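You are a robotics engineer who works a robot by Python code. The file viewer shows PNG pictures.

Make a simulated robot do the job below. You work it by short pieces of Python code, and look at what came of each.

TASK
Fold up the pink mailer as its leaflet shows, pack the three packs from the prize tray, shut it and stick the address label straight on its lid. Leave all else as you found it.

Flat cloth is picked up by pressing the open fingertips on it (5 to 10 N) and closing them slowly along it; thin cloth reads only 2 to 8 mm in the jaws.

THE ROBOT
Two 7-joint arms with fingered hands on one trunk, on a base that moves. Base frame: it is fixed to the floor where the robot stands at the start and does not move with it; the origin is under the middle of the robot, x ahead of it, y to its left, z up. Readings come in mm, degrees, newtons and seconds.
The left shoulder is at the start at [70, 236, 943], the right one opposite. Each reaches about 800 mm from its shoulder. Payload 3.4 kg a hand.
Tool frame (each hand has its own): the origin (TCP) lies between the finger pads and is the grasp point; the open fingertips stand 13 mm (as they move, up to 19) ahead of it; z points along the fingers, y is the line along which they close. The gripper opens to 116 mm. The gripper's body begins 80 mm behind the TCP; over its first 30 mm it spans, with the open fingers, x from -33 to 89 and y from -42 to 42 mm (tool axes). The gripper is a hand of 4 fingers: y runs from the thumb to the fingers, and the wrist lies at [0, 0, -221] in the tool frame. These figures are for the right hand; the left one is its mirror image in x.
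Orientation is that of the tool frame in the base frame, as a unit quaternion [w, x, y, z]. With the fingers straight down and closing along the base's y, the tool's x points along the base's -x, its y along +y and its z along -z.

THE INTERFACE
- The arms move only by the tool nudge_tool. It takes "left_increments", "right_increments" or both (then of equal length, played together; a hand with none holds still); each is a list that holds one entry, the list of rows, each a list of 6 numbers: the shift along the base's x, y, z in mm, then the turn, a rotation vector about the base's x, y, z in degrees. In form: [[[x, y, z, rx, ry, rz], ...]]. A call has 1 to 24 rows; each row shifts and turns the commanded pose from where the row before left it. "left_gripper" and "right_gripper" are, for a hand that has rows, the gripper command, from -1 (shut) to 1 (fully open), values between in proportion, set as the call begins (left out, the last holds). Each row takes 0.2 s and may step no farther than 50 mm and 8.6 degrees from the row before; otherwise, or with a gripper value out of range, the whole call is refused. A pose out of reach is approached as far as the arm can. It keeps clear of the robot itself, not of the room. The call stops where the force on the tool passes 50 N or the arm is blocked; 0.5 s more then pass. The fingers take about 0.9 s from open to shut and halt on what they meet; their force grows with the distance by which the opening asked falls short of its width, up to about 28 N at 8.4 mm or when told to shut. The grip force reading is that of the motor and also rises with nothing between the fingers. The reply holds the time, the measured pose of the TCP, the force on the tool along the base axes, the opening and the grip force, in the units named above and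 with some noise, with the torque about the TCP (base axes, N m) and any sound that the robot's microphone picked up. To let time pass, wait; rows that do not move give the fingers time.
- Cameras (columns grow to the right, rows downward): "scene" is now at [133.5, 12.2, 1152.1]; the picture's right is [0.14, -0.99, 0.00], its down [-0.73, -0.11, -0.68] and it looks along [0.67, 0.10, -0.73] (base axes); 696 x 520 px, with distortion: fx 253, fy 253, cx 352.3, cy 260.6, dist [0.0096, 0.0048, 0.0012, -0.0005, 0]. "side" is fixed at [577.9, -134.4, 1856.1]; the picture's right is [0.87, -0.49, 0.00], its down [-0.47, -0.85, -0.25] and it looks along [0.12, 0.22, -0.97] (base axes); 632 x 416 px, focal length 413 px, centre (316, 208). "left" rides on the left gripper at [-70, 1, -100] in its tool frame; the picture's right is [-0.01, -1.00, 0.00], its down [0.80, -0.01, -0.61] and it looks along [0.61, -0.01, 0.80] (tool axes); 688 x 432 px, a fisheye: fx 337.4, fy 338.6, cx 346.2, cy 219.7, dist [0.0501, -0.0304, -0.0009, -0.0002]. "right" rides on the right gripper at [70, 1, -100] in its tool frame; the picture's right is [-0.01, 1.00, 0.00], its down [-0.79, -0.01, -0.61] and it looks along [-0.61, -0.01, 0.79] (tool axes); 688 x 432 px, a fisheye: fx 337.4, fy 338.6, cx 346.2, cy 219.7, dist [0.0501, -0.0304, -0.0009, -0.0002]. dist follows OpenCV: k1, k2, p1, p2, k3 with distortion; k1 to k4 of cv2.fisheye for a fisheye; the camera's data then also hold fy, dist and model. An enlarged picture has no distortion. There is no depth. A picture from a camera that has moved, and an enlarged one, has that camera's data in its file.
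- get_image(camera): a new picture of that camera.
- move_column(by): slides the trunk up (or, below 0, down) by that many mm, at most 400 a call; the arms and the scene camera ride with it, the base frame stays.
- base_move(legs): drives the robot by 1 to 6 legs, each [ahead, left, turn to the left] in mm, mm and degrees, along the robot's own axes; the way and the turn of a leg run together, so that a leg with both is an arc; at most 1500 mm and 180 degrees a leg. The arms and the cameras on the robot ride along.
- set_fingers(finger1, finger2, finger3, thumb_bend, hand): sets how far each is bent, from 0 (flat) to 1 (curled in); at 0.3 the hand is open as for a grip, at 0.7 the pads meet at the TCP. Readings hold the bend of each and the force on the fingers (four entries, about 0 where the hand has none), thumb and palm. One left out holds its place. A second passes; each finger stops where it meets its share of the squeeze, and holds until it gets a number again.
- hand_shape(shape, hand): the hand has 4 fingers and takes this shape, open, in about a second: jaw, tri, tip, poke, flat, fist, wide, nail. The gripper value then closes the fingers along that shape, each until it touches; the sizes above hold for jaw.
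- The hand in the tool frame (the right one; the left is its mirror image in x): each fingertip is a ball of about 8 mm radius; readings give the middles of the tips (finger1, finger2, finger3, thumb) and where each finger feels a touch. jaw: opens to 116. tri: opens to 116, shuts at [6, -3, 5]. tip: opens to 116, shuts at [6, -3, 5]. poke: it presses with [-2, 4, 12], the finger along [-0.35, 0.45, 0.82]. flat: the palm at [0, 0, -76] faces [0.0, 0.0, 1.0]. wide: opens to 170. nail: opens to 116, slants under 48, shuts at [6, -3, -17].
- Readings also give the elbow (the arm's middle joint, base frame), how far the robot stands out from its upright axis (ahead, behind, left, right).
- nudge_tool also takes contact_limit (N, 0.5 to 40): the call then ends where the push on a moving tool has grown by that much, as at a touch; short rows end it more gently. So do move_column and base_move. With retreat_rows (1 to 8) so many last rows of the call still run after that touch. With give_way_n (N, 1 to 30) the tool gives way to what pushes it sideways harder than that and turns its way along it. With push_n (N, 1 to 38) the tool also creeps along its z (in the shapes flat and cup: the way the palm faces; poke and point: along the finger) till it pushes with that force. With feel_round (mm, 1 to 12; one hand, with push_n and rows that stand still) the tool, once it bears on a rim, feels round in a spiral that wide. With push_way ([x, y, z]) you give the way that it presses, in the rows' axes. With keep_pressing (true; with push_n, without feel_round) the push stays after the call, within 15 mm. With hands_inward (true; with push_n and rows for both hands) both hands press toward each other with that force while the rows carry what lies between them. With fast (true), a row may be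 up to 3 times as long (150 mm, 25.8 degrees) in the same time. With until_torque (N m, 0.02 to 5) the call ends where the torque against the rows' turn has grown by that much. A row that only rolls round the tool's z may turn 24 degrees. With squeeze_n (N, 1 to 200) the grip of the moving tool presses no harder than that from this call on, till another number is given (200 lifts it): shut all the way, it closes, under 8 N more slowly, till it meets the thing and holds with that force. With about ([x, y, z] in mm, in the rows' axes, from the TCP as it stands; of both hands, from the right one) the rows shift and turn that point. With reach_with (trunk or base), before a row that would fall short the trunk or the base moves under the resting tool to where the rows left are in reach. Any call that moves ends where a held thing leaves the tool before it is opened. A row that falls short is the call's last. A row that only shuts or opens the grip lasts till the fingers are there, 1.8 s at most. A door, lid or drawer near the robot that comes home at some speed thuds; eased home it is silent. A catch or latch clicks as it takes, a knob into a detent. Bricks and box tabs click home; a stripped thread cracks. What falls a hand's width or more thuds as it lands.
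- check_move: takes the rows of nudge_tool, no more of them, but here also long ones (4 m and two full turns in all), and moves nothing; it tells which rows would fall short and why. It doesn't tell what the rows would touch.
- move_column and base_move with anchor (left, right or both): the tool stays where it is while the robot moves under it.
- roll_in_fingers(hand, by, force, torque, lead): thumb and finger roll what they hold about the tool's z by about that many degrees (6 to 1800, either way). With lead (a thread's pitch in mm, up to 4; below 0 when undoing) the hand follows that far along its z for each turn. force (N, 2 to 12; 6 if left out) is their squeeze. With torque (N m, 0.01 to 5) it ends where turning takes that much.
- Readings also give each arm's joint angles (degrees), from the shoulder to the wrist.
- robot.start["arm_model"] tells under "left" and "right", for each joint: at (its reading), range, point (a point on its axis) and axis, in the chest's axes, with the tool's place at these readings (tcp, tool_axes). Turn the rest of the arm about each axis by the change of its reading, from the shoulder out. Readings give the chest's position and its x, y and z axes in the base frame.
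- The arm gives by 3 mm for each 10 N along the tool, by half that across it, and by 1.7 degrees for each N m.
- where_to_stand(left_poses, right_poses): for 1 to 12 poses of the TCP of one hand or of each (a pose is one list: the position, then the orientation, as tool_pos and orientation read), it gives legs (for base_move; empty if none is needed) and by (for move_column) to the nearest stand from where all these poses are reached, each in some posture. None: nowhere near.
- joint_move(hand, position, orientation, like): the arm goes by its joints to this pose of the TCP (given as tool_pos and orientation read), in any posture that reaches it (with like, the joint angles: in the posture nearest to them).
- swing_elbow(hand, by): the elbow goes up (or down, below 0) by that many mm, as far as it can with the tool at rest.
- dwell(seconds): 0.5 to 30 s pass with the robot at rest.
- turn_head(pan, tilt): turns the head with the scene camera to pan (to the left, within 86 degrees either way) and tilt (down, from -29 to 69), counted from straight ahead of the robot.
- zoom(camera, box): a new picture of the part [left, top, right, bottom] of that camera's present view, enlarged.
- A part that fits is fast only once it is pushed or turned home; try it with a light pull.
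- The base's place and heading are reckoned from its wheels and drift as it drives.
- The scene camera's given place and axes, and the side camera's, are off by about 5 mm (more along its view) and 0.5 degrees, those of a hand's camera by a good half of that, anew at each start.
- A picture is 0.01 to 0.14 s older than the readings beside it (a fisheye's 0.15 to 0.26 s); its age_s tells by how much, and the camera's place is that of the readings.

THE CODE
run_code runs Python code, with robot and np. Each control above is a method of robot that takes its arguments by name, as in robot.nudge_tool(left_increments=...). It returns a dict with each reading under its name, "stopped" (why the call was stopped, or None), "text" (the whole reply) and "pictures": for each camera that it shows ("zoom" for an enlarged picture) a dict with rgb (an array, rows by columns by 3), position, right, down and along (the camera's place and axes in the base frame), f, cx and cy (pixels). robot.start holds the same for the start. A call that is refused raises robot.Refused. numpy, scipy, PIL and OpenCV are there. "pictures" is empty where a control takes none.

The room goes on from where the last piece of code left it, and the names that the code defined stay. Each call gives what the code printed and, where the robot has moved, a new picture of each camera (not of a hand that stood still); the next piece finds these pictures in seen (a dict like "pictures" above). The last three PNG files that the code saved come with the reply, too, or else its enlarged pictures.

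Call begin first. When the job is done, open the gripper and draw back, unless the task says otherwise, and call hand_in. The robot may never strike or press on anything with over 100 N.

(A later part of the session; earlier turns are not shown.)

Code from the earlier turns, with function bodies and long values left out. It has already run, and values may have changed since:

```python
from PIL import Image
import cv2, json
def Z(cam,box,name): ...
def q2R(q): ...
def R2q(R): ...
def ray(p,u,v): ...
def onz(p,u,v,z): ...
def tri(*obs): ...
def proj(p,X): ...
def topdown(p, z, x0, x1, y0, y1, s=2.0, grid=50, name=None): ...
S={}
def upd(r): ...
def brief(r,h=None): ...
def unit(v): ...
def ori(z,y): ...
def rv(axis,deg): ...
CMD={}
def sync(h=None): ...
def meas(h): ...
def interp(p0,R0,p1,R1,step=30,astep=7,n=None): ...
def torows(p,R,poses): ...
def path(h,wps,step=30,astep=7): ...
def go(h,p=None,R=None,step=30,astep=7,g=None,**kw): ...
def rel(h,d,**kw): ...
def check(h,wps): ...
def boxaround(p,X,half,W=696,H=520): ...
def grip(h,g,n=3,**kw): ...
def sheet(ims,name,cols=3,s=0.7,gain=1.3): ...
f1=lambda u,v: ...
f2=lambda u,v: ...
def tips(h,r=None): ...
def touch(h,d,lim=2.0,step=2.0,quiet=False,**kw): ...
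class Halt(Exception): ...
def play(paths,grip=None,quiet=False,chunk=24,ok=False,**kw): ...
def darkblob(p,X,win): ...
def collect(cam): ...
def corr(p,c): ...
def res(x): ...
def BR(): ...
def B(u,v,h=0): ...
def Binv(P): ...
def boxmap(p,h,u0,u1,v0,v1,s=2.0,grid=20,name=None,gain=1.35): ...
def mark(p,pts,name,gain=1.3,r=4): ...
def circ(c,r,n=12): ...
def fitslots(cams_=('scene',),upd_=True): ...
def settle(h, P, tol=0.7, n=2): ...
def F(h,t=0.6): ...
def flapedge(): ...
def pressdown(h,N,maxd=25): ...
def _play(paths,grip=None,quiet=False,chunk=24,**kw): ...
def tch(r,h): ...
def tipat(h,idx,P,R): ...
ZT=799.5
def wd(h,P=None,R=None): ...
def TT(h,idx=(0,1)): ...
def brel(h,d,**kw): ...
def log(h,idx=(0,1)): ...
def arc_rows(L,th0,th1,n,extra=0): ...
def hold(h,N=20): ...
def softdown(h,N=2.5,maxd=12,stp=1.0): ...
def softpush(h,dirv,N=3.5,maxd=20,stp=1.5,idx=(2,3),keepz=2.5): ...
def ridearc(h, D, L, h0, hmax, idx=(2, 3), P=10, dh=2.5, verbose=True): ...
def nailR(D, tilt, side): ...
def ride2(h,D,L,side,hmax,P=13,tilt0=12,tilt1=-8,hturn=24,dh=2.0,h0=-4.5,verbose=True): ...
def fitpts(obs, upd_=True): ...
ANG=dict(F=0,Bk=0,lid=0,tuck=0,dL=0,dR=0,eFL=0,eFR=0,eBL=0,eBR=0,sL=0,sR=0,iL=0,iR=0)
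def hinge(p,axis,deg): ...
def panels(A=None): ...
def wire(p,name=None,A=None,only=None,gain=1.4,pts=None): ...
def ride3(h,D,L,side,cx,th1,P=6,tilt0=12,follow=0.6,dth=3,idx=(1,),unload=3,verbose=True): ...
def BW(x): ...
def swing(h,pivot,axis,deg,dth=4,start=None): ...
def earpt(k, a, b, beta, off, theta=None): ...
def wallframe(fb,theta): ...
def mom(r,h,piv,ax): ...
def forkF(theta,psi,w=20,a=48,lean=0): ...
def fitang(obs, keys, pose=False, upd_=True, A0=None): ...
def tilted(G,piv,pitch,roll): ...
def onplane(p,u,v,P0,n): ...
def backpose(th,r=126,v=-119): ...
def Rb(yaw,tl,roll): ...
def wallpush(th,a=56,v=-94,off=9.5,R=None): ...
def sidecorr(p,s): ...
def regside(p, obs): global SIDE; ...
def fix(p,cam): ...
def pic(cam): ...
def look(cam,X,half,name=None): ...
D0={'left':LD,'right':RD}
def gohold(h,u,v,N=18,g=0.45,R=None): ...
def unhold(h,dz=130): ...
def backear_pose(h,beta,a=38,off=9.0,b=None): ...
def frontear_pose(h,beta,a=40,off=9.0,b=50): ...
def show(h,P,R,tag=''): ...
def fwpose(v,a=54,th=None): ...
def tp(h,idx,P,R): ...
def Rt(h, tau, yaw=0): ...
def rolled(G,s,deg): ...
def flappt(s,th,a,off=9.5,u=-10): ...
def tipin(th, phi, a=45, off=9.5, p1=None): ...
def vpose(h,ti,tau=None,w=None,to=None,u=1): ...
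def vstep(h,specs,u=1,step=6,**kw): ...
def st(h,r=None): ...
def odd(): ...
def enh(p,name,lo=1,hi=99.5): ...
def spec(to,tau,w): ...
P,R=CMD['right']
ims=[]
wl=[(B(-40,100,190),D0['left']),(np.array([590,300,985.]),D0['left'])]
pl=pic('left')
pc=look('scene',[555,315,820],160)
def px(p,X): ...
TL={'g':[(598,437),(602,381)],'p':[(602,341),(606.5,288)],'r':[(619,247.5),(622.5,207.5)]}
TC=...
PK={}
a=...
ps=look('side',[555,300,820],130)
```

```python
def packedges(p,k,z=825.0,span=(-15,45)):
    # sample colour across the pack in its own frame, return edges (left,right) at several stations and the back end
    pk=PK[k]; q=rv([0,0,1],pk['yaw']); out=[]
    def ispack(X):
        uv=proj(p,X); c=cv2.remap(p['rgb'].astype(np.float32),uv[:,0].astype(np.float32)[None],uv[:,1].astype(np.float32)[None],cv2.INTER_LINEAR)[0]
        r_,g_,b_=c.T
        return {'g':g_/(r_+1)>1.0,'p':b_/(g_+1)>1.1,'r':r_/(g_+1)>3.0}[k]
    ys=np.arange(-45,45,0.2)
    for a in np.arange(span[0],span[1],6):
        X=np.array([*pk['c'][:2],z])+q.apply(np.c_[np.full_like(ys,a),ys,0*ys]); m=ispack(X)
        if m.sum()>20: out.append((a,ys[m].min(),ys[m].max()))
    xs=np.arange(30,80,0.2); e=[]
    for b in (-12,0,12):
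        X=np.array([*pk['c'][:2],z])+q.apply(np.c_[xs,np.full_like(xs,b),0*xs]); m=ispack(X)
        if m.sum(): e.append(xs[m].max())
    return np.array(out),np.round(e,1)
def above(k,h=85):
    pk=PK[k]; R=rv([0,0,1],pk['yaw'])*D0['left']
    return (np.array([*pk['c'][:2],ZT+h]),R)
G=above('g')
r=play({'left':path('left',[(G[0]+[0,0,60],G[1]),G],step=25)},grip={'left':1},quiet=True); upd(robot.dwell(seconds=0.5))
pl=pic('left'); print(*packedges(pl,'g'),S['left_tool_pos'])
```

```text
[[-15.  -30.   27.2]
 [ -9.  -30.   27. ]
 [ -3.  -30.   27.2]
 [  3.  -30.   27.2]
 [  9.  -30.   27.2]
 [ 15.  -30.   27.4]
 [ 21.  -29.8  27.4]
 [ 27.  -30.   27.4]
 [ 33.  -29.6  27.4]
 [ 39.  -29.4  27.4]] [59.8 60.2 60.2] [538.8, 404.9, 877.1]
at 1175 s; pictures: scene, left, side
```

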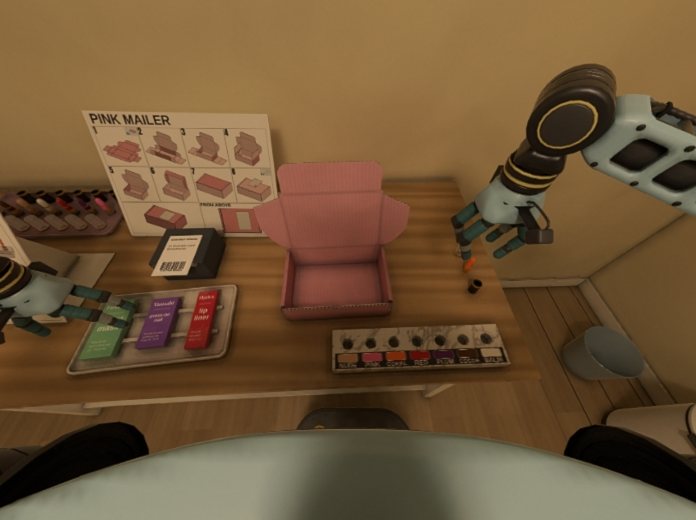

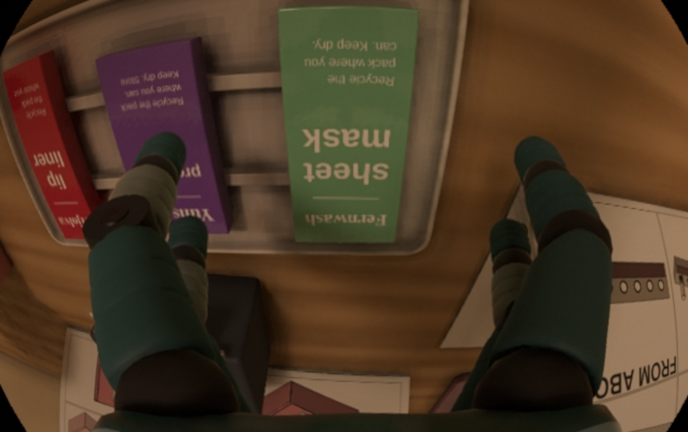

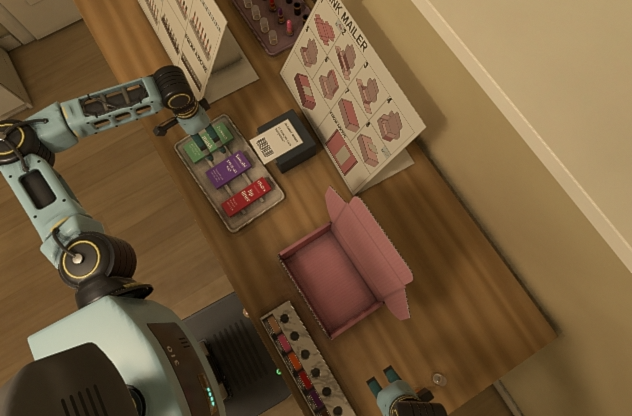

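```python
def refine(k,e,ends):
    pk=PK[k]; q=rv([0,0,1],pk['yaw'])
    dy=np.mean(e[:,1]+e[:,2])/2; pk['W']=np.mean(e[:,2]-e[:,1])
    dx=np.median(ends)-pk['L']/2 if len(ends) else 0
    pk['c']=pk['c']+q.apply([dx,dy,0]); print(k,'dx,dy',round(dx,1),round(dy,1),'W',round(pk['W'],1))
def meas(h='left'): return np.array(S[h+'_tool_pos'],float)
def down_to(h,P,R,stages=(22,8,0),tol=0.8):
    for s_ in stages:
        T=np.array(P)+[0,0,s_]
        off=CMD[h][0]-meas(h)
        r=play({h:path(h,[(T+off,R)],step=10)},quiet=True); upd(robot.dwell(seconds=0.5))
        print(' stage',s_,np.round(meas(h)-T,1),S[h+'_ft_force'],S[h+'_finger forces'])
        if S[h+'_ft_force'][2]>3.5: print('  contact'); break
def pick(k,extra=8.5):
    pk=PK[k]; G=above(k,25.5)
    grip('left',(pk['W']+extra)/58-1,n=3,quiet=True)
    down_to('left',G[0],G[1])
    grip('left',-1,n=6,squeeze_n=8,quiet=True,ok=True); F('left'); print(S['left_fingertips'])
    pk['dz']=meas()[2]-ZT
    P,R=CMD['left']
    r=play({'left':path('left',[(P+[0,0,12],R)],step=6)+path('left',[(P+[0,0,12],R)])[-1:]},quiet=True); 
    r=play({'left':path('left',[(P+[0,0,95],R)],step=15)},quiet=True); F('left')
refine('g',*packedges(pl,'g'))
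pick('g')
```

```text
g dx,dy -2.3 -1.3 W 57.2
 stage 22 [-0.5  3.6  1.5] [-0.1, 0.2, -0.9] [0.0, 0.1, 0.0, 0.0, 0.1, 0.0]
 stage 8 [ 0.  -1.4  0.1] [0.1, 0.5, -0.4] [0.0, 0.0, 0.0, 0.0, 0.0, 0.0]
 stage 0 [0.1 0.2 1.4] [-0.4, 0.9, 3.5] [3.7, 0.1, 0.1, 0.1, 0.1, 0.0]
left [537.  405.  825.8] F [1.0, -1.1, 2.9] w 51.8 ff [8.8, 7.2, 6.2, 0.0, 5.9, 0.0]
[[-19.3, 37.0, 4.0], [18.4, 35.5, 4.3], [19.3, -33.7, 5.1], [-19.3, -31.5, 4.0]]
left [538.8 406.9 918.7] F [0.9, 0.7, -1.7] w 51.8 ff [6.4, 7.2, 6.8, 0.0, 6.9, 0.0]
at 1187 s; pictures: scene, left, side
```

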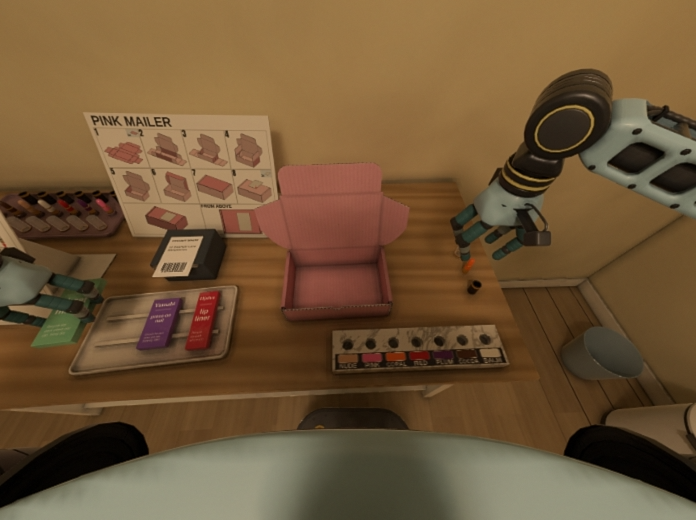

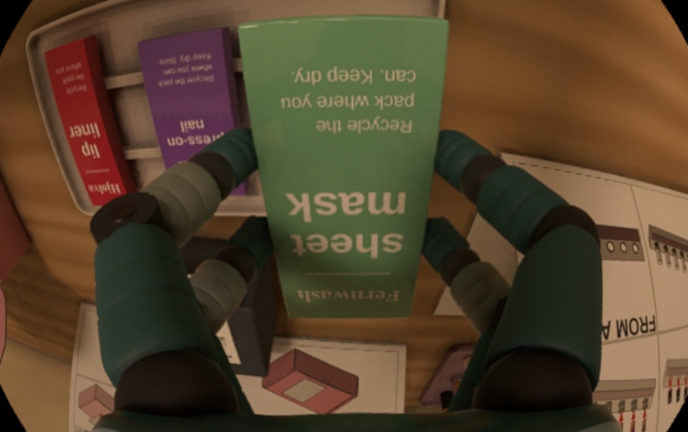

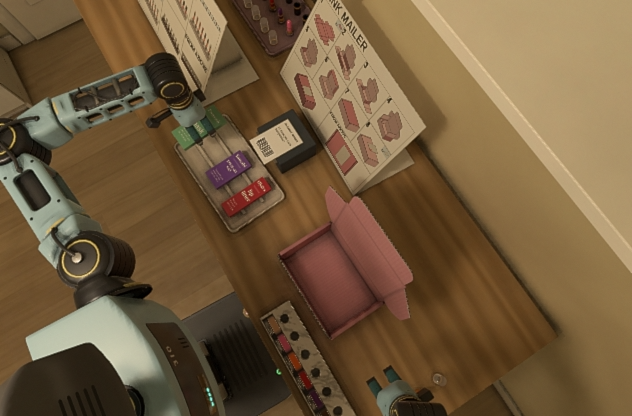

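```python
RB=BR()*D0['left']
def carry(v,u=2):
    P,R=CMD['left']
    r=play({'left':path('left',[(np.array([545,P[1]-20,ZT+130]),R),(np.array([560,130,ZT+130]),RB),(B(-25,v+40,125),RB),(B(u-6,v,115),RB)],step=22)},quiet=True); upd(robot.dwell(seconds=0.5))
    print(np.round(Binv(meas()),1),S['left_finger forces'])
carry(36)
down_to('left',B(0,36,85),RB,stages=(0,))
pl=pic('left'); wire(pl,'lw.png')
ps=look('side',B(0,0,60),150,'z1.png')
```

```text
[ -6.8  38.3 109.1] [6.4, 7.3, 6.8, 0.0, 6.9, 0.1]
 stage 0 [ 1.3 -0.6 -0.1] [0.7, 0.3, -0.3] [6.4, 7.3, 6.7, 0.0, 7.0, 0.1]
at 1195 s; pictures: scene, left, side, lw.png, z1.png
```

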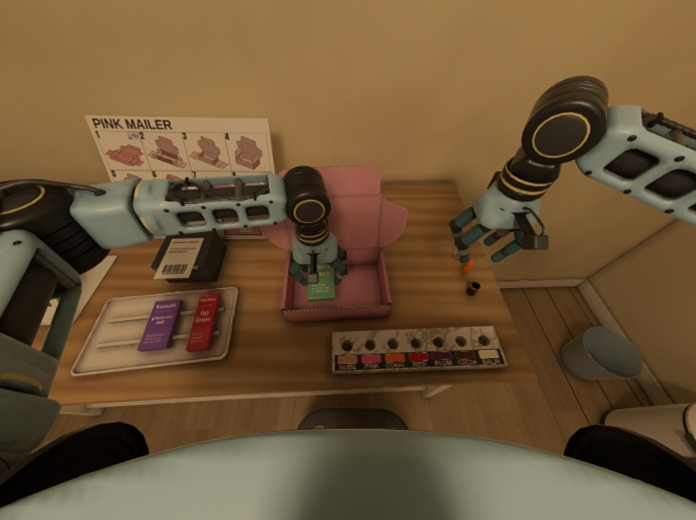

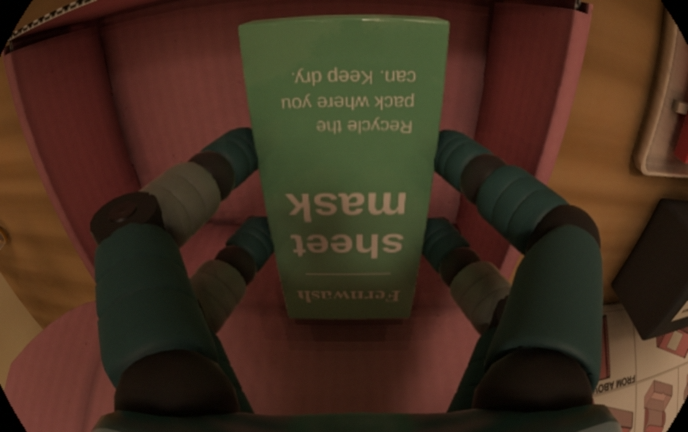

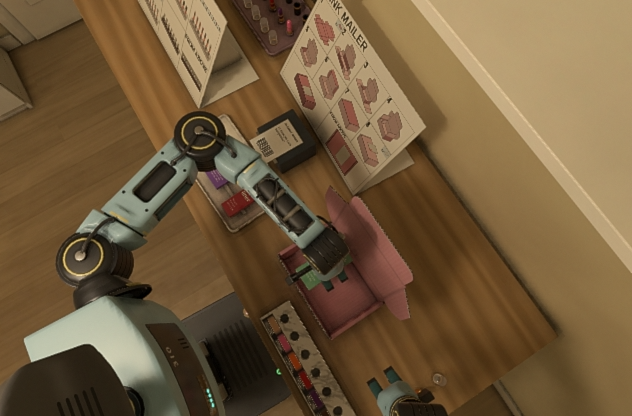

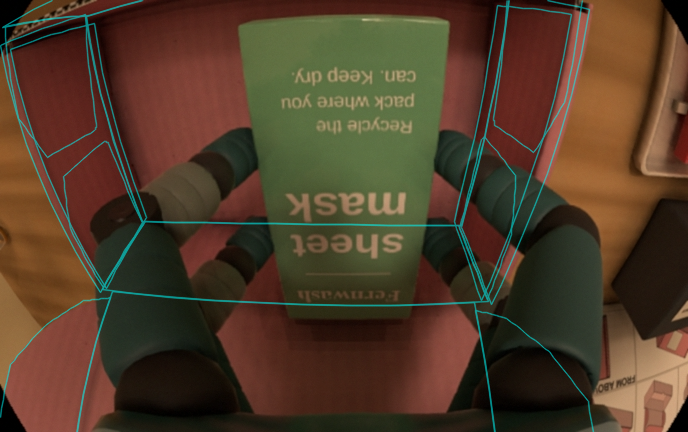

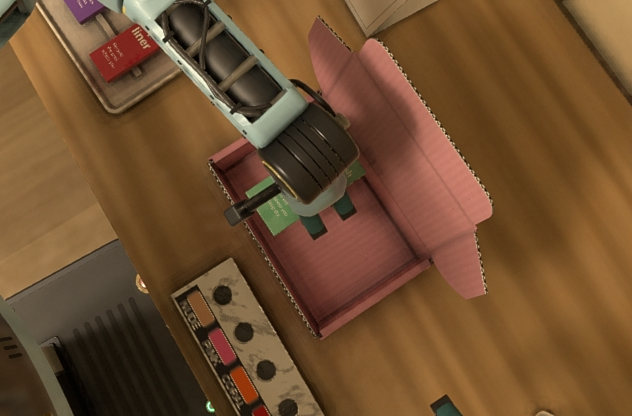

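```python
def place(k,u,v,extra=7):
    down_to('left',B(1,v,50),RB,stages=(0,))
    down_to('left',B(u,v,PK[k]['dz']-10.5),RB,stages=(8,2.5,0.5,-1))
    grip('left',(PK[k]['W']+extra)/58-1,n=4,squeeze_n=200,quiet=True,ok=True); F('left')
    P,R=CMD['left']
    r=play({'left':path('left',[(P+[0,0,25],R)],step=8)},quiet=True); print(S['left_ft_force'])
    r=play({'left':path('left',[(B(-10,v,120),R)],step=15)},quiet=True); print(odd())
place('g',7,35)
G=above('p')
r=play({'left':path('left',[(B(-50,120,135),RB),(G[0]+[0,0,45],G[1]),G],step=25)},grip={'left':0.8},quiet=True); upd(robot.dwell(seconds=0.5))
pl=pic('left'); print(*packedges(pl,'p'),S['left_tool_pos'])
```

```text
stage 0 [-1.5  0.2 -0.2] [-0.7, 0.2, -0.4] [6.4, 7.2, 6.7, 0.0, 6.9, 0.0]
 stage 8 [0.6 0.3 0.8] [-0.1, 0.4, -0.7] [6.5, 7.2, 6.6, 0.1, 7.0, 0.1]
 stage 2.5 [ 0.7  0.7 -0.9] [0.2, -0.3, -0.4] [6.4, 7.2, 6.7, 0.0, 6.8, 0.0]
 stage 0.5 [ 0.3 -1.2  0.7] [0.1, 0.8, 1.6] [8.2, 8.2, 6.9, 0.0, 7.2, 0.0]
 stage -1 [ 0.3 -1.2  2. ] [0.3, 0.4, 5.7] [10.0, 8.8, 8.8, 0.0, 7.2, 0.0]
  contact
left [645.7 -40.7 816.3] F [0.8, -0.7, 1.2] w 64.6 ff [0.6, 0.1, 0.1, 0.0, 0.0, 0.1]
[-0.5, -1.1, -0.1]
[]
[[-15.  -27.8  27.6]
 [ -9.  -27.8  27.4]
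 [ -3.  -27.8  27.6]
 [  3.  -27.8  27.6]
 [  9.  -27.8  27.8]
 [ 15.  -27.6  27.6]
 [ 21.  -27.8  27.8]
 [ 27.  -27.8  27.8]
 [ 33.  -27.6  27.8]
 [ 39.  -27.4  27.8]] [53.8 53.8 54. ] [549.8, 311.9, 875.9]
at 1213 s; pictures: scene, left, side
```

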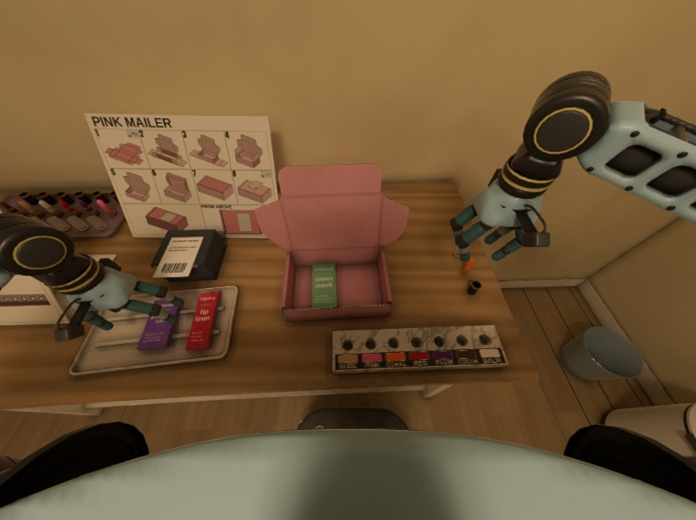

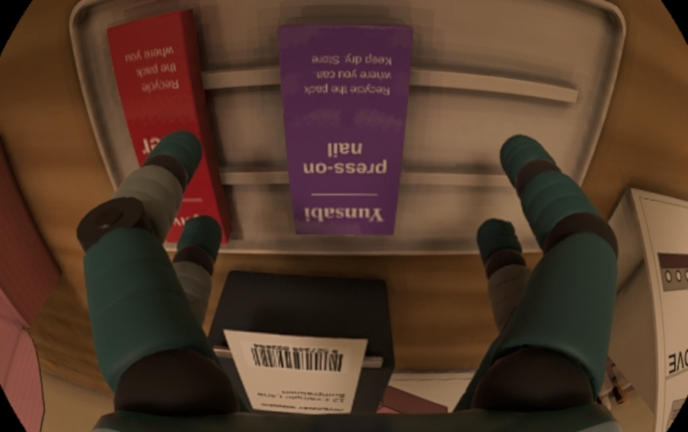

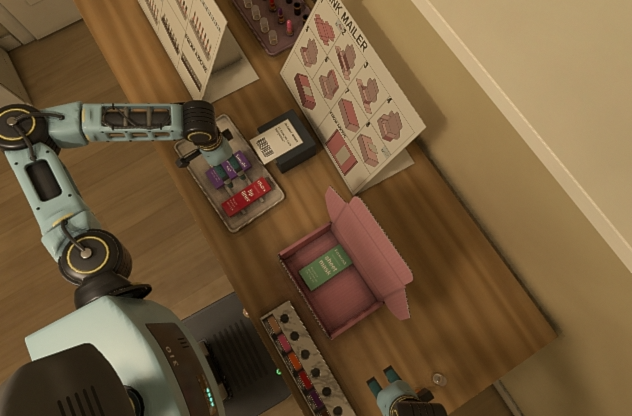

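```python
refine('p',*packedges(pl,'p'))
def pick(k,extra=9):
    pk=PK[k]; G=above(k,26.5)
    grip('left',(pk['W']+extra)/58-1,n=3,quiet=True)
    down_to('left',G[0],G[1])
    grip('left',-1,n=6,squeeze_n=8,quiet=True,ok=True); F('left'); print(S['left_fingertips'])
    pk['dz']=meas()[2]-ZT
    P,R=CMD['left']
    r=play({'left':path('left',[(P+[0,0,12],R)],step=6)},quiet=True)
    r=play({'left':path('left',[(P+[0,0,95],R)],step=15)},quiet=True); F('left')
    assert sum(S['left_finger forces'])>12
pick('p')
carry(-39)
pl=pic('left'); wire(pl,'lw.png')
```

```text
p dx,dy -0.6 -0.0 W 55.4
 stage 22 [ 0.3  0.1 -0.5] [0.9, 0.6, 0.3] [0.1, 0.1, 0.0, 0.0, 0.0, 0.0]
 stage 8 [ 0.7 -0.4  0.8] [0.9, -0.8, 0.4] [0.0, 0.0, 0.0, 0.0, 0.0, 0.0]
 stage 0 [-0.2  0.7  1.2] [0.1, -0.1, 0.1] [0.0, 0.0, 0.1, 0.1, 0.0, 0.1]
left [551.1 310.6 827.2] F [-0.1, -0.5, -0.4] w 50.3 ff [6.4, 6.4, 6.3, 0.0, 6.5, 0.0]
[[-18.3, 34.4, 5.8], [18.5, 34.0, 4.3], [18.4, -33.4, 4.7], [-19.0, -33.7, 3.6]]
left [551.2 310.4 921.1] F [0.1, 0.9, 0.5] w 50.3 ff [6.4, 6.2, 6.2, 0.1, 6.5, 0.0]
[ -5.8 -38.  109.2] [6.3, 6.3, 6.3, 0.1, 6.4, 0.0]
at 1230 s; pictures: scene, left, side, lw.png
```

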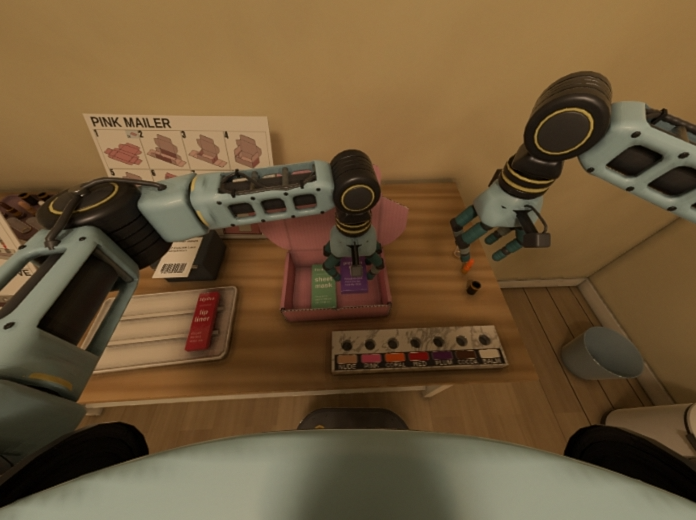

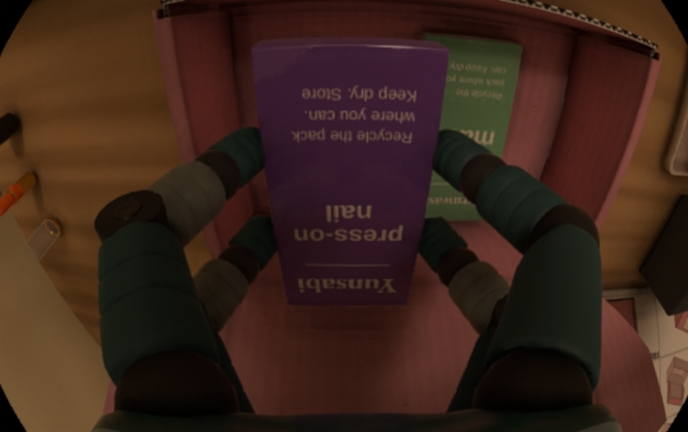

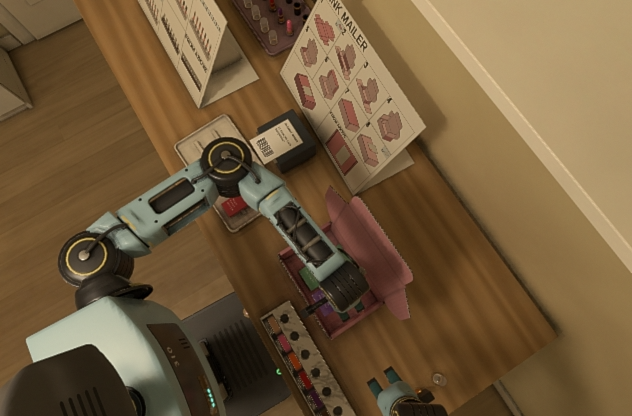

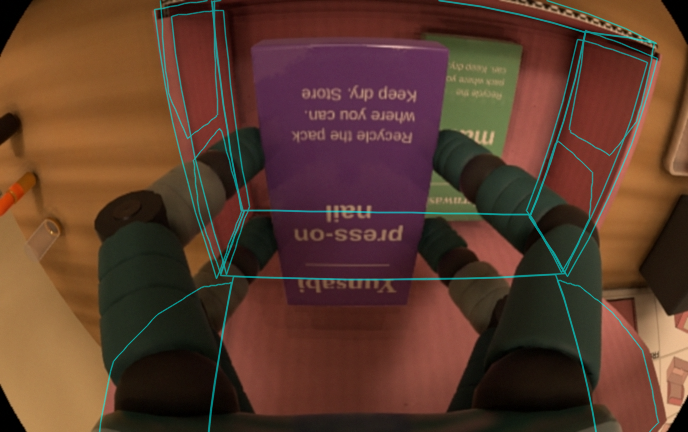

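```python
place('p',9,-39,extra=6)
r=play({'left':path('left',[(B(-15,0,105),RB)],step=15)},grip={'left':0.8},quiet=True); upd(robot.dwell(seconds=0.5))
pl=pic('left'); boxmap(pl,16,-90,90,-125,125,s=3.5,grid=20,name='bm.png')
```

```text
stage 0 [-0.8  2.8  0. ] [-0.2, -0.1, 0.3] [6.4, 6.4, 6.3, 0.0, 6.4, 0.1]
 stage 8 [-0.2 -0.9 -0.7] [-0.8, -0.5, -0.4] [6.3, 6.3, 6.3, 0.1, 6.4, 0.1]
 stage 2.5 [ 0.4 -0.8 -1.6] [-0.1, -1.1, 0.3] [6.3, 6.3, 6.2, 0.0, 6.5, 0.0]
 stage 0.5 [ 1.1 -0.2  0.2] [0.1, -0.3, -0.7] [6.4, 6.3, 6.3, 0.0, 6.4, 0.1]
 stage -1 [1.2 1.4 0.3] [1.0, -0.6, 2.6] [7.6, 7.3, 6.2, 0.0, 6.7, 0.0]
left [ 651.6 -112.   815.9] F [0.6, 0.1, 2.9] w 62.0 ff [0.1, 2.3, 0.1, 0.1, 0.1, 0.0]
[0.0, 0.1, -0.4]
[]
at 1244 s; pictures: scene, left, side, bm.png
```

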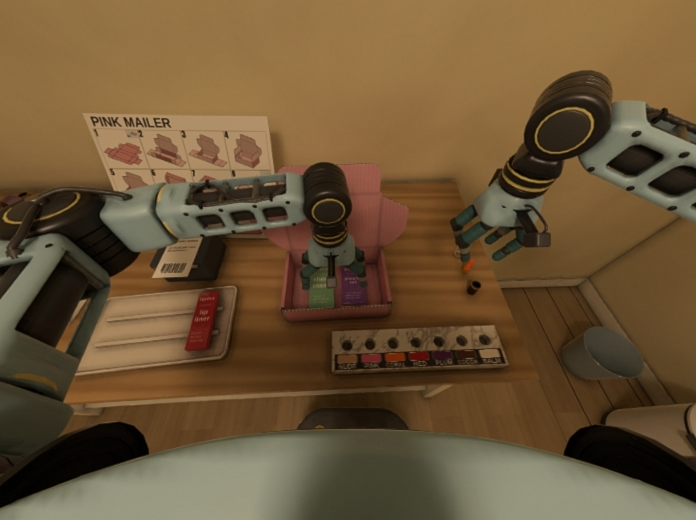

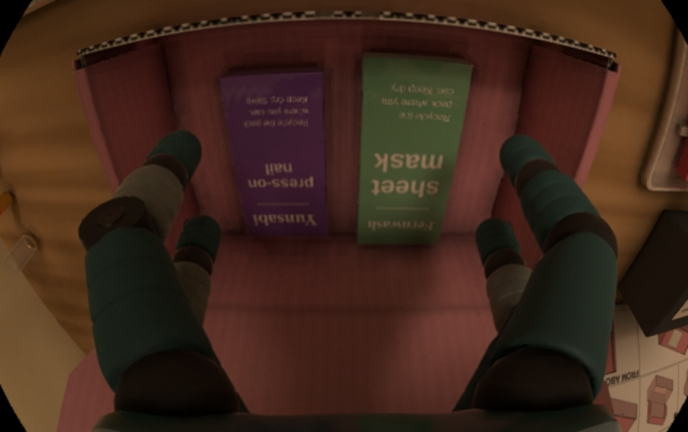

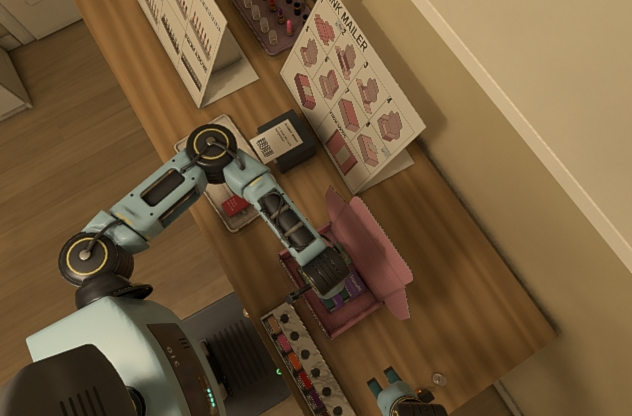

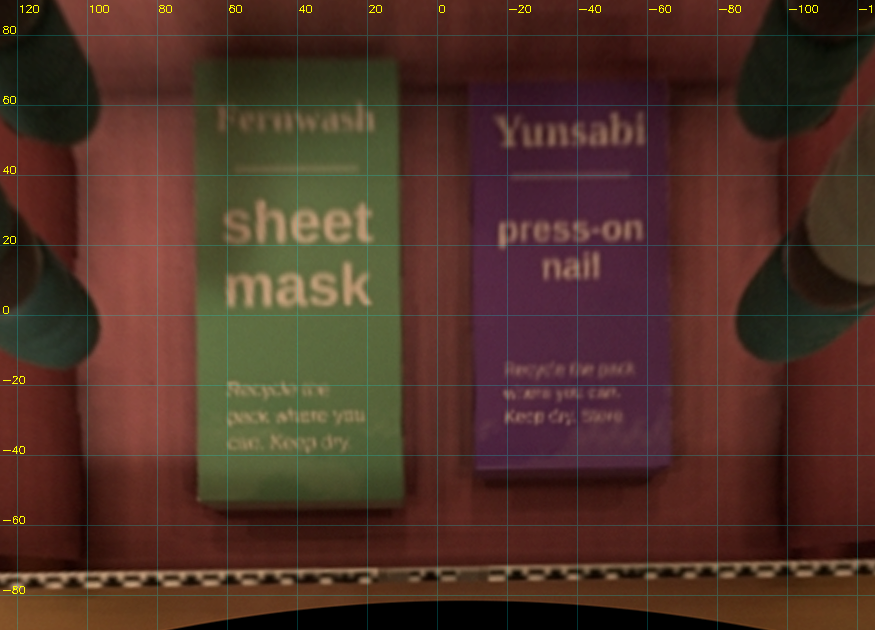

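```python
grip('left',44/58-1,n=4,quiet=True)
down_to('left',B(8,0,30),RB,stages=(20,6,2.5,1,0,-1))
for w in (58,72,88,104):
    r=play({'left':[CMD['left']]*3},grip={'left':w/58-1},quiet=True,ok=True,push_n=5); print(S['left_gripper_width'],S['left_ft_force'],S['left_finger forces'],np.round(Binv(meas()),1),r['stopped'])
sync('left')
P,R=CMD['left']
r=play({'left':path('left',[(P+[0,0,15],R),(B(-15,0,105),RB)],step=12)},quiet=True); upd(robot.dwell(seconds=0.5))
pl=pic('left'); boxmap(pl,17,-90,90,-125,125,s=3.5,grid=20,name='bm.png')
```

```text
stage 20 [ 2.1 -1.4 -0.1] [-0.3, 0.0, -0.1] [0.1, 0.0, 0.1, 0.0, 0.0, 0.1]
 stage 6 [-1.4  1.  -1.5] [0.6, 0.5, -0.4] [0.0, 0.1, 0.1, 0.0, 0.1, 0.0]
 stage 2.5 [ 0.5 -1.3  0.7] [0.4, 0.2, 0.6] [0.1, 0.1, 0.1, 0.0, 0.0, 0.1]
 stage 1 [0.6 0.9 0.3] [-1.0, 0.4, 0.4] [0.1, 0.4, 0.1, 0.0, 0.1, 0.0]
 stage 0 [0.6 0.2 0.9] [0.8, 1.0, 2.9] [1.4, 1.6, 0.0, 0.0, 0.0, 0.0]
 stage -1 [-1.3  0.4  2.4] [2.2, -0.8, 7.0] [0.6, 0.4, 2.1, 0.0, 3.6, 0.0]
  contact
63.1 [-1.4, 1.3, 6.3] [0.6, 1.0, 0.1, 0.0, 5.1, 0.0] [ 7.1  1.1 30.4] None
67.8 [0.5, 0.6, 4.0] [0.9, 2.4, 0.1, 0.1, 0.0, 0.0] [ 7.3  1.5 30.1] None
80.5 [-0.7, 0.0, 10.8] [1.0, 4.8, 3.6, 0.1, 0.9, 0.0] [ 6.2 -1.2 32. ] None
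99.4 [0.0, 1.2, 4.4] [1.9, 0.8, 1.2, 0.1, 0.1, 0.0] [ 6.2 -0.9 32. ] None
at 1265 s; pictures: scene, left, side, bm.png
```

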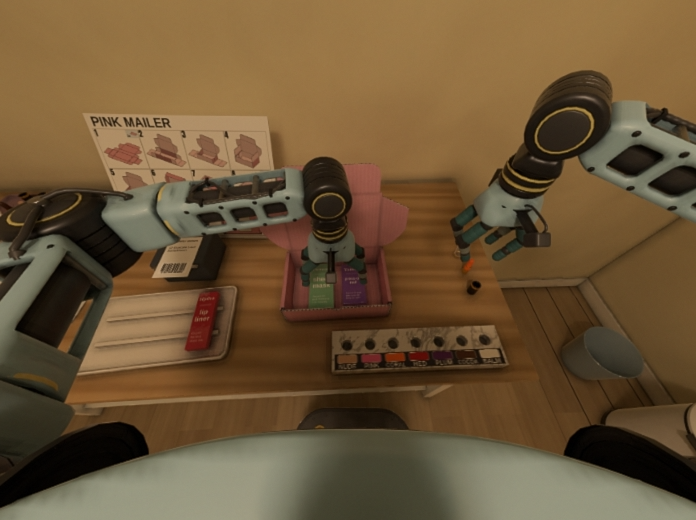

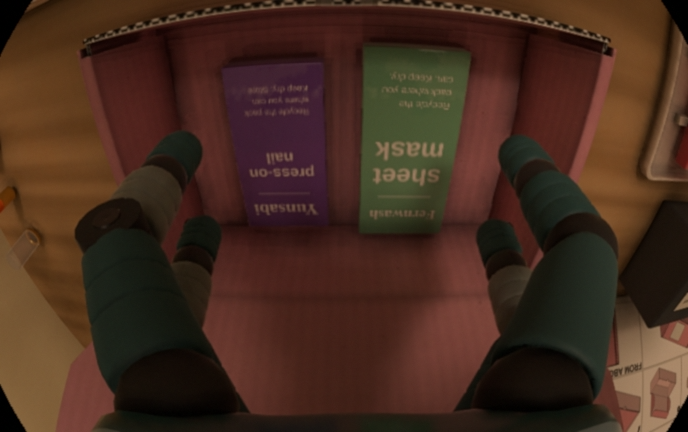

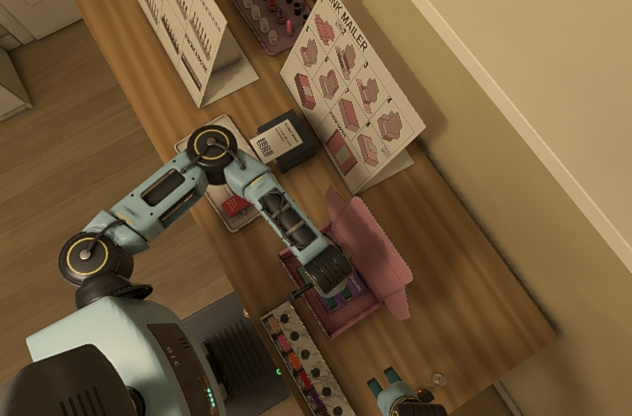

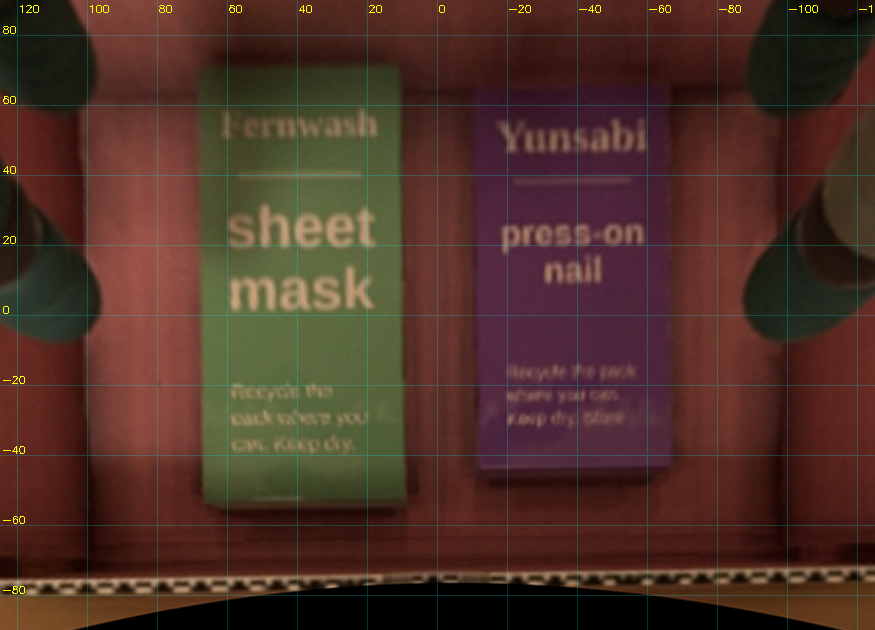

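```python
grip('left',50/58-1,n=4,quiet=True)
Rk=Rt('left',15)
def tq(u,v,h): return tipat('left',[2,3],B(u,v,h),Rk)
r=play({'left':path('left',[(tq(8,-1,75),Rk)],step=12,astep=4)},quiet=True); upd(robot.dwell(seconds=0.5))
down_to('left',tq(8,-1.5,15),Rk,stages=(25,10,4,0)); log('left',(2,3))
for v in (4,9.5,0,-8,-14,-4):
    off=CMD['left'][0]-meas()
    r=play({'left':path('left',[(tq(8,v,15)+off*[0.5,0.5,1],Rk)],step=3)},quiet=True); upd(robot.dwell(seconds=0.5)); log('left',(2,3))
P,R=CMD['left']
r=play({'left':path('left',[(P+[0,0,30],R),(B(-15,0,105),RB)],step=12)},quiet=True); grip('left',0.8,n=3,quiet=True)
pl=pic('left'); boxmap(pl,17,-90,90,-125,125,s=3.5,grid=20,name='bm.png')
```

```text
stage 25 [-0.3  1.1  1.6] [-0.1, 0.5, 0.2] [0.0, 0.0, 0.0, 0.0, 0.0, 0.1]
 stage 10 [-0.3 -0.4 -0.1] [0.1, -0.4, 0.9] [0.1, 0.0, 0.0, 0.1, 0.1, 0.0]
 stage 4 [-2.1  0.1 -0.8] [0.6, 0.6, 0.9] [0.1, 0.0, 0.1, 0.0, 0.0, 0.0]
 stage 0 [ 2.9 -1.7 -0.2] [-0.8, -0.2, -1.2] [0.0, 0.0, 0.1, 0.1, 0.0, 0.0]
[10.8 -3.2 14.9] F [-0.8 -0.2 -1.2] [0.0, 0.0, 0.1, 0.1, 0.0] [] []
[ 7.9  6.3 15. ] F [-0.9 -1.   1.2] [0.0, 0.0, 0.6, 0.1, 0.5] ['[-, -, [19.5, -42.6, 0.9], [-19.1, -43.0, 1.7]]'] []
[ 8.8 10.4 15. ] F [-0.5  0.1 -0.2] [0.0, 0.0, 0.4, 0.0, 0.3] ['[-, -, [18.7, -42.8, 1.0], [-19.3, -43.5, 0.6]]'] []
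[ 8.8  0.5 14.6] F [-0.1 -0.5  0.1] [0.0, 0.1, 0.0, 0.0, 0.0] [] []
[ 9.2 -6.  16.8] F [ 1.  -0.1  0.3] [0.0, 0.0, 0.1, 0.0, 0.2] [] []
[  8.4 -14.5  14. ] F [ 0.2 -0.6  0.6] [0.0, 0.1, 0.1, 0.0, 0.1] [] []
[ 8.8 -2.6 16.2] F [-0.1  1.4  0.1] [0.0, 0.0, 0.0, 0.0, 0.0] [] []
at 1287 s; pictures: scene, side, bm.png
```

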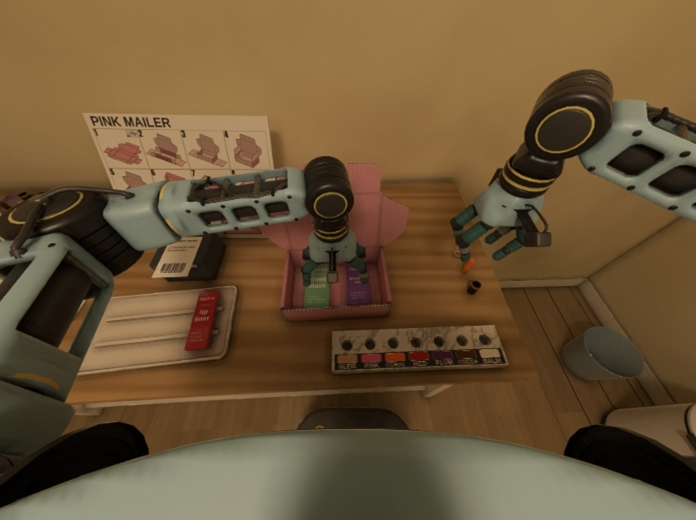

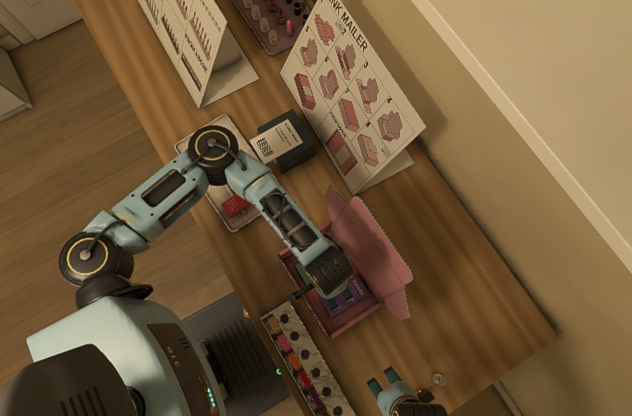

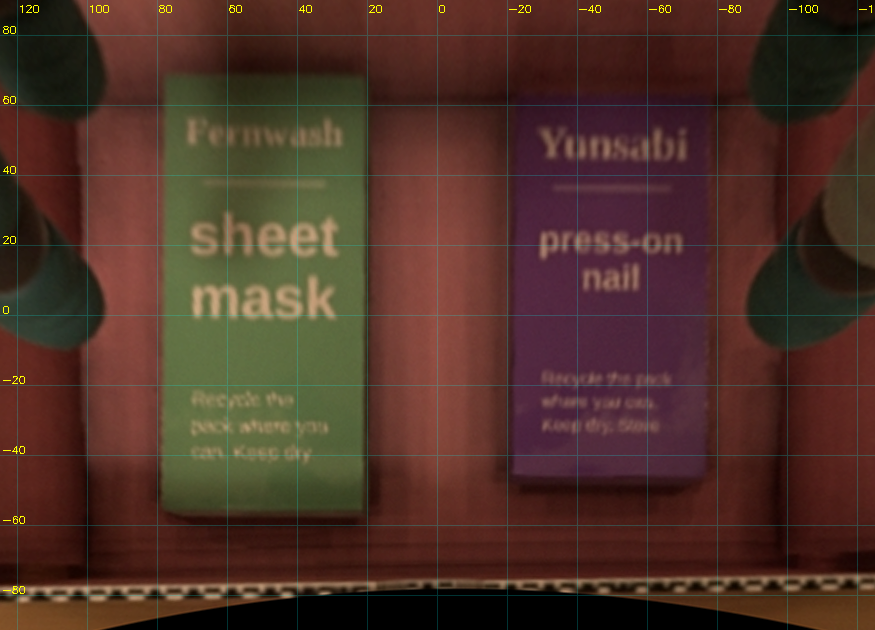

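```python
grip('left',50/58-1,n=4,quiet=True)
r=play({'left':path('left',[(tq(8,-1,75),Rk)],step=12,astep=4)},quiet=True); upd(robot.dwell(seconds=0.5))
down_to('left',tq(8,-1.5,15),Rk,stages=(15,0))
for v in (8,14.5,0,-12,-18,-4):
    off=CMD['left'][0]-meas()
    r=play({'left':path('left',[(tq(8,v,15)+off*[0.5,0.5,1],Rk)],step=3)},quiet=True); upd(robot.dwell(seconds=0.5)); log('left',(2,3))
P,R=CMD['left']
r=play({'left':path('left',[(P+[0,0,30],R),(B(-15,0,105),RB)],step=12)},quiet=True); grip('left',0.8,n=3,quiet=True); upd(robot.dwell(seconds=0.5))
pl=pic('left'); boxmap(pl,17,-90,90,-125,125,s=3.5,grid=20,name='bm.png')
G=above('r')
r=play({'left':path('left',[(B(-50,120,135),RB),(G[0]+[0,0,45],G[1]),G],step=25)},grip={'left':0.6},quiet=True); upd(robot.dwell(seconds=0.5))
pl=pic('left'); print(*packedges(pl,'r'),S['left_tool_pos'])
```

```text
stage 15 [-0.7 -0.1  2.1] [-0.2, 0.1, 0.3] [0.0, 0.1, 0.0, 0.1, 0.1, 0.0]
 stage 0 [ 2.   0.2 -2.2] [0.0, -1.2, 0.3] [0.0, 0.1, 0.0, 0.0, 0.0, 0.1]
[ 7.5  8.4 16. ] F [ 0.1 -0.5  0. ] [0.0, 0.0, 0.0, 0.0, 0.1] [] []
[10.3 14.5 14.1] F [-0.  -0.7  0.4] [0.1, 0.0, 0.5, 0.0, 0.3] ['[-, -, [18.2, -43.9, -0.5], -]'] []
[ 7.9  0.9 16. ] F [ 0.3  0.1 -0.4] [0.0, 0.0, 0.0, 0.0, 0.0] [] []
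[  7.  -11.7  15.9] F [0.  0.1 0. ] [0.0, 0.1, 0.1, 0.0, 0.0] [] []
[  9.  -17.9  14.3] F [-0.5  0.  -0.2] [0.1, 0.1, 0.0, 0.0, 0.1] [] []
[ 9.  -4.5 15.6] F [-0.2 -0.4 -0.8] [0.0, 0.1, 0.0, 0.0, 0.1] [] []
[[-15.  -20.   20.6]
 [ -9.  -19.8  20.4]
 [ -3.  -19.8  20.8]
 [  3.  -19.8  20.8]
 [  9.  -19.8  20.8]
 [ 15.  -19.8  20.8]
 [ 21.  -19.6  20.8]
 [ 27.  -19.8  20.8]
 [ 33.  -19.6  21. ]
 [ 39.  -19.6  20.8]] [62.4 62.4 62. ] [560.9, 219.4, 883.5]
at 1313 s; pictures: scene, left, side, bm.png
```

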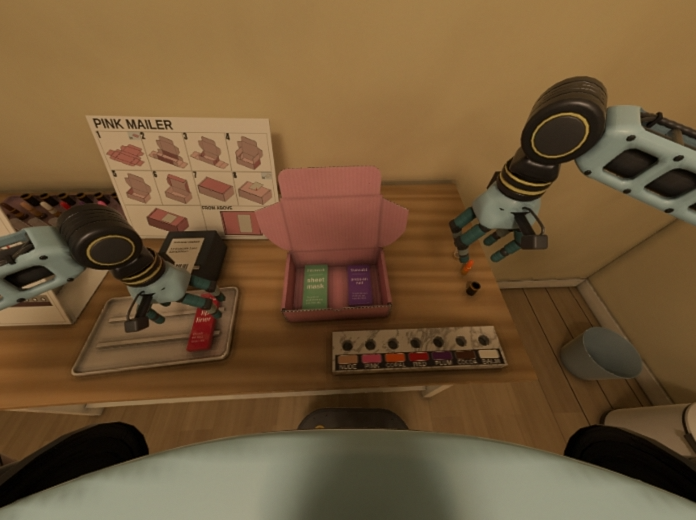

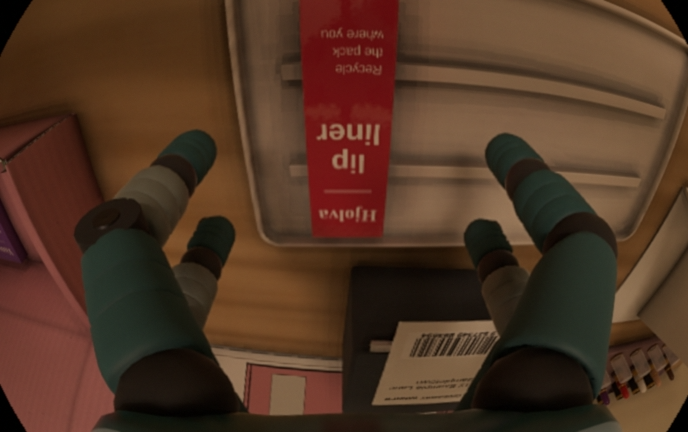

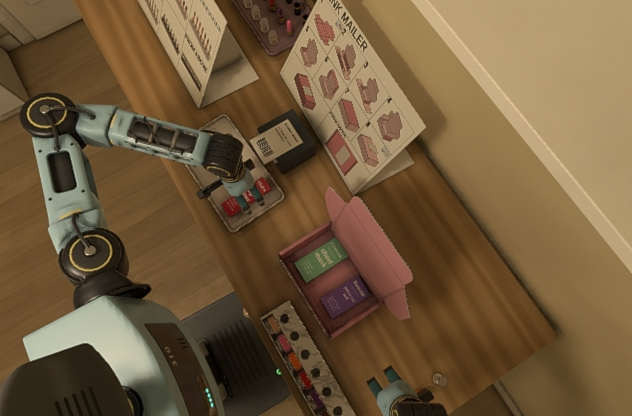

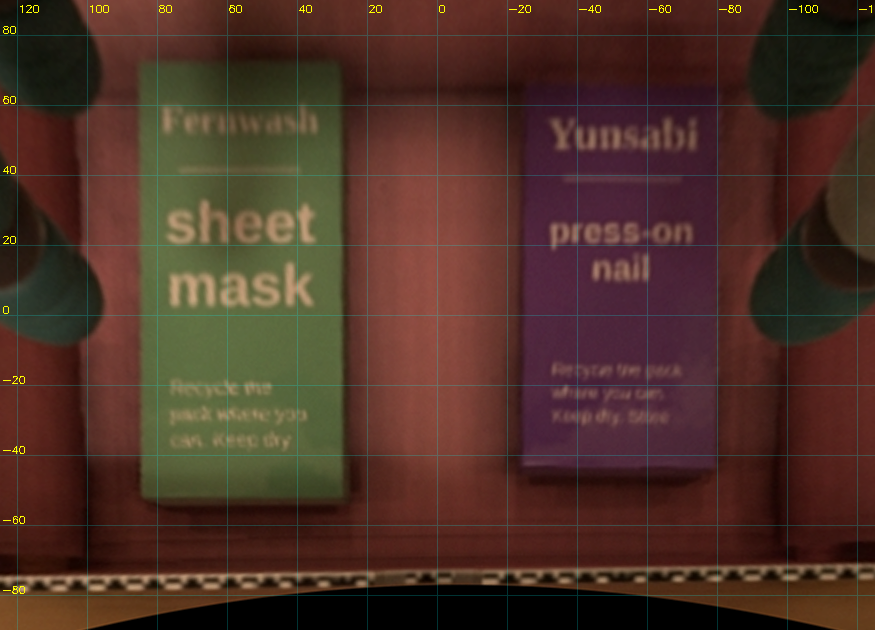

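```python
refine('r',*packedges(pl,'r'))
pick('r')
carry(1.2)
down_to('left',B(0,1.2,55),RB,stages=(30,0))
down_to('left',B(4.5,1.2,30),RB,stages=(8,3,1))
pl=pic('left'); boxmap(pl,17,-90,90,-125,125,s=3.5,grid=20,name='bm.png')
pc=look('scene',B(0,0,20),110,'z1.png')
```

```text
r dx,dy -2.5 0.5 W 40.5
 stage 22 [-1.5 -1.5 -0.3] [0.3, 0.2, -0.6] [0.1, 0.0, 0.0, 0.1, 0.0, 0.1]
 stage 8 [-0.1  0.  -1.6] [-0.2, -0.5, -0.4] [0.0, 0.1, 0.1, 0.1, 0.0, 0.0]
 stage 0 [2.  0.5 0.8] [0.2, -0.2, -0.5] [0.0, 0.0, 0.0, 0.0, 0.0, 0.0]
left [558.5 220.2 826.7] F [-0.6, 0.2, 0.3] w 38.5 ff [6.8, 6.8, 6.5, 0.1, 7.1, 0.0]
[[-18.8, 26.0, 5.4], [18.2, 25.5, 5.0], [18.7, -27.1, 4.0], [-18.6, -26.2, 4.0]]
left [556.8 220.8 920.8] F [0.1, 0.3, -0.8] w 38.4 ff [6.7, 6.7, 6.4, 0.1, 7.0, 0.0]
[ -3.1   0.3 109.8] [6.9, 7.1, 7.4, 0.0, 6.7, 0.0]
 stage 30 [-0.1  0.8  2.4] [0.6, -0.9, 0.3] [6.9, 7.1, 7.4, 0.1, 6.7, 0.1]
 stage 0 [ 1.  -0.9 -0.6] [-0.2, -0.4, 0.0] [7.0, 7.1, 7.3, 0.0, 6.7, 0.0]
 stage 8 [-1.2  1.5 -0.2] [-0.7, -0.5, -1.0] [6.6, 7.6, 7.4, 0.1, 6.8, 0.0]
 stage 3 [ 0.7 -1.5  0.8] [0.3, 0.3, 0.0] [6.6, 7.6, 7.4, 0.1, 6.8, 0.0]
 stage 1 [-0.3  0.3  0.4] [0.1, 0.0, -0.3] [6.7, 7.6, 7.3, 0.0, 6.8, 0.0]
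at 1338 s; pictures: scene, left, side, bm.png, z1.png
```

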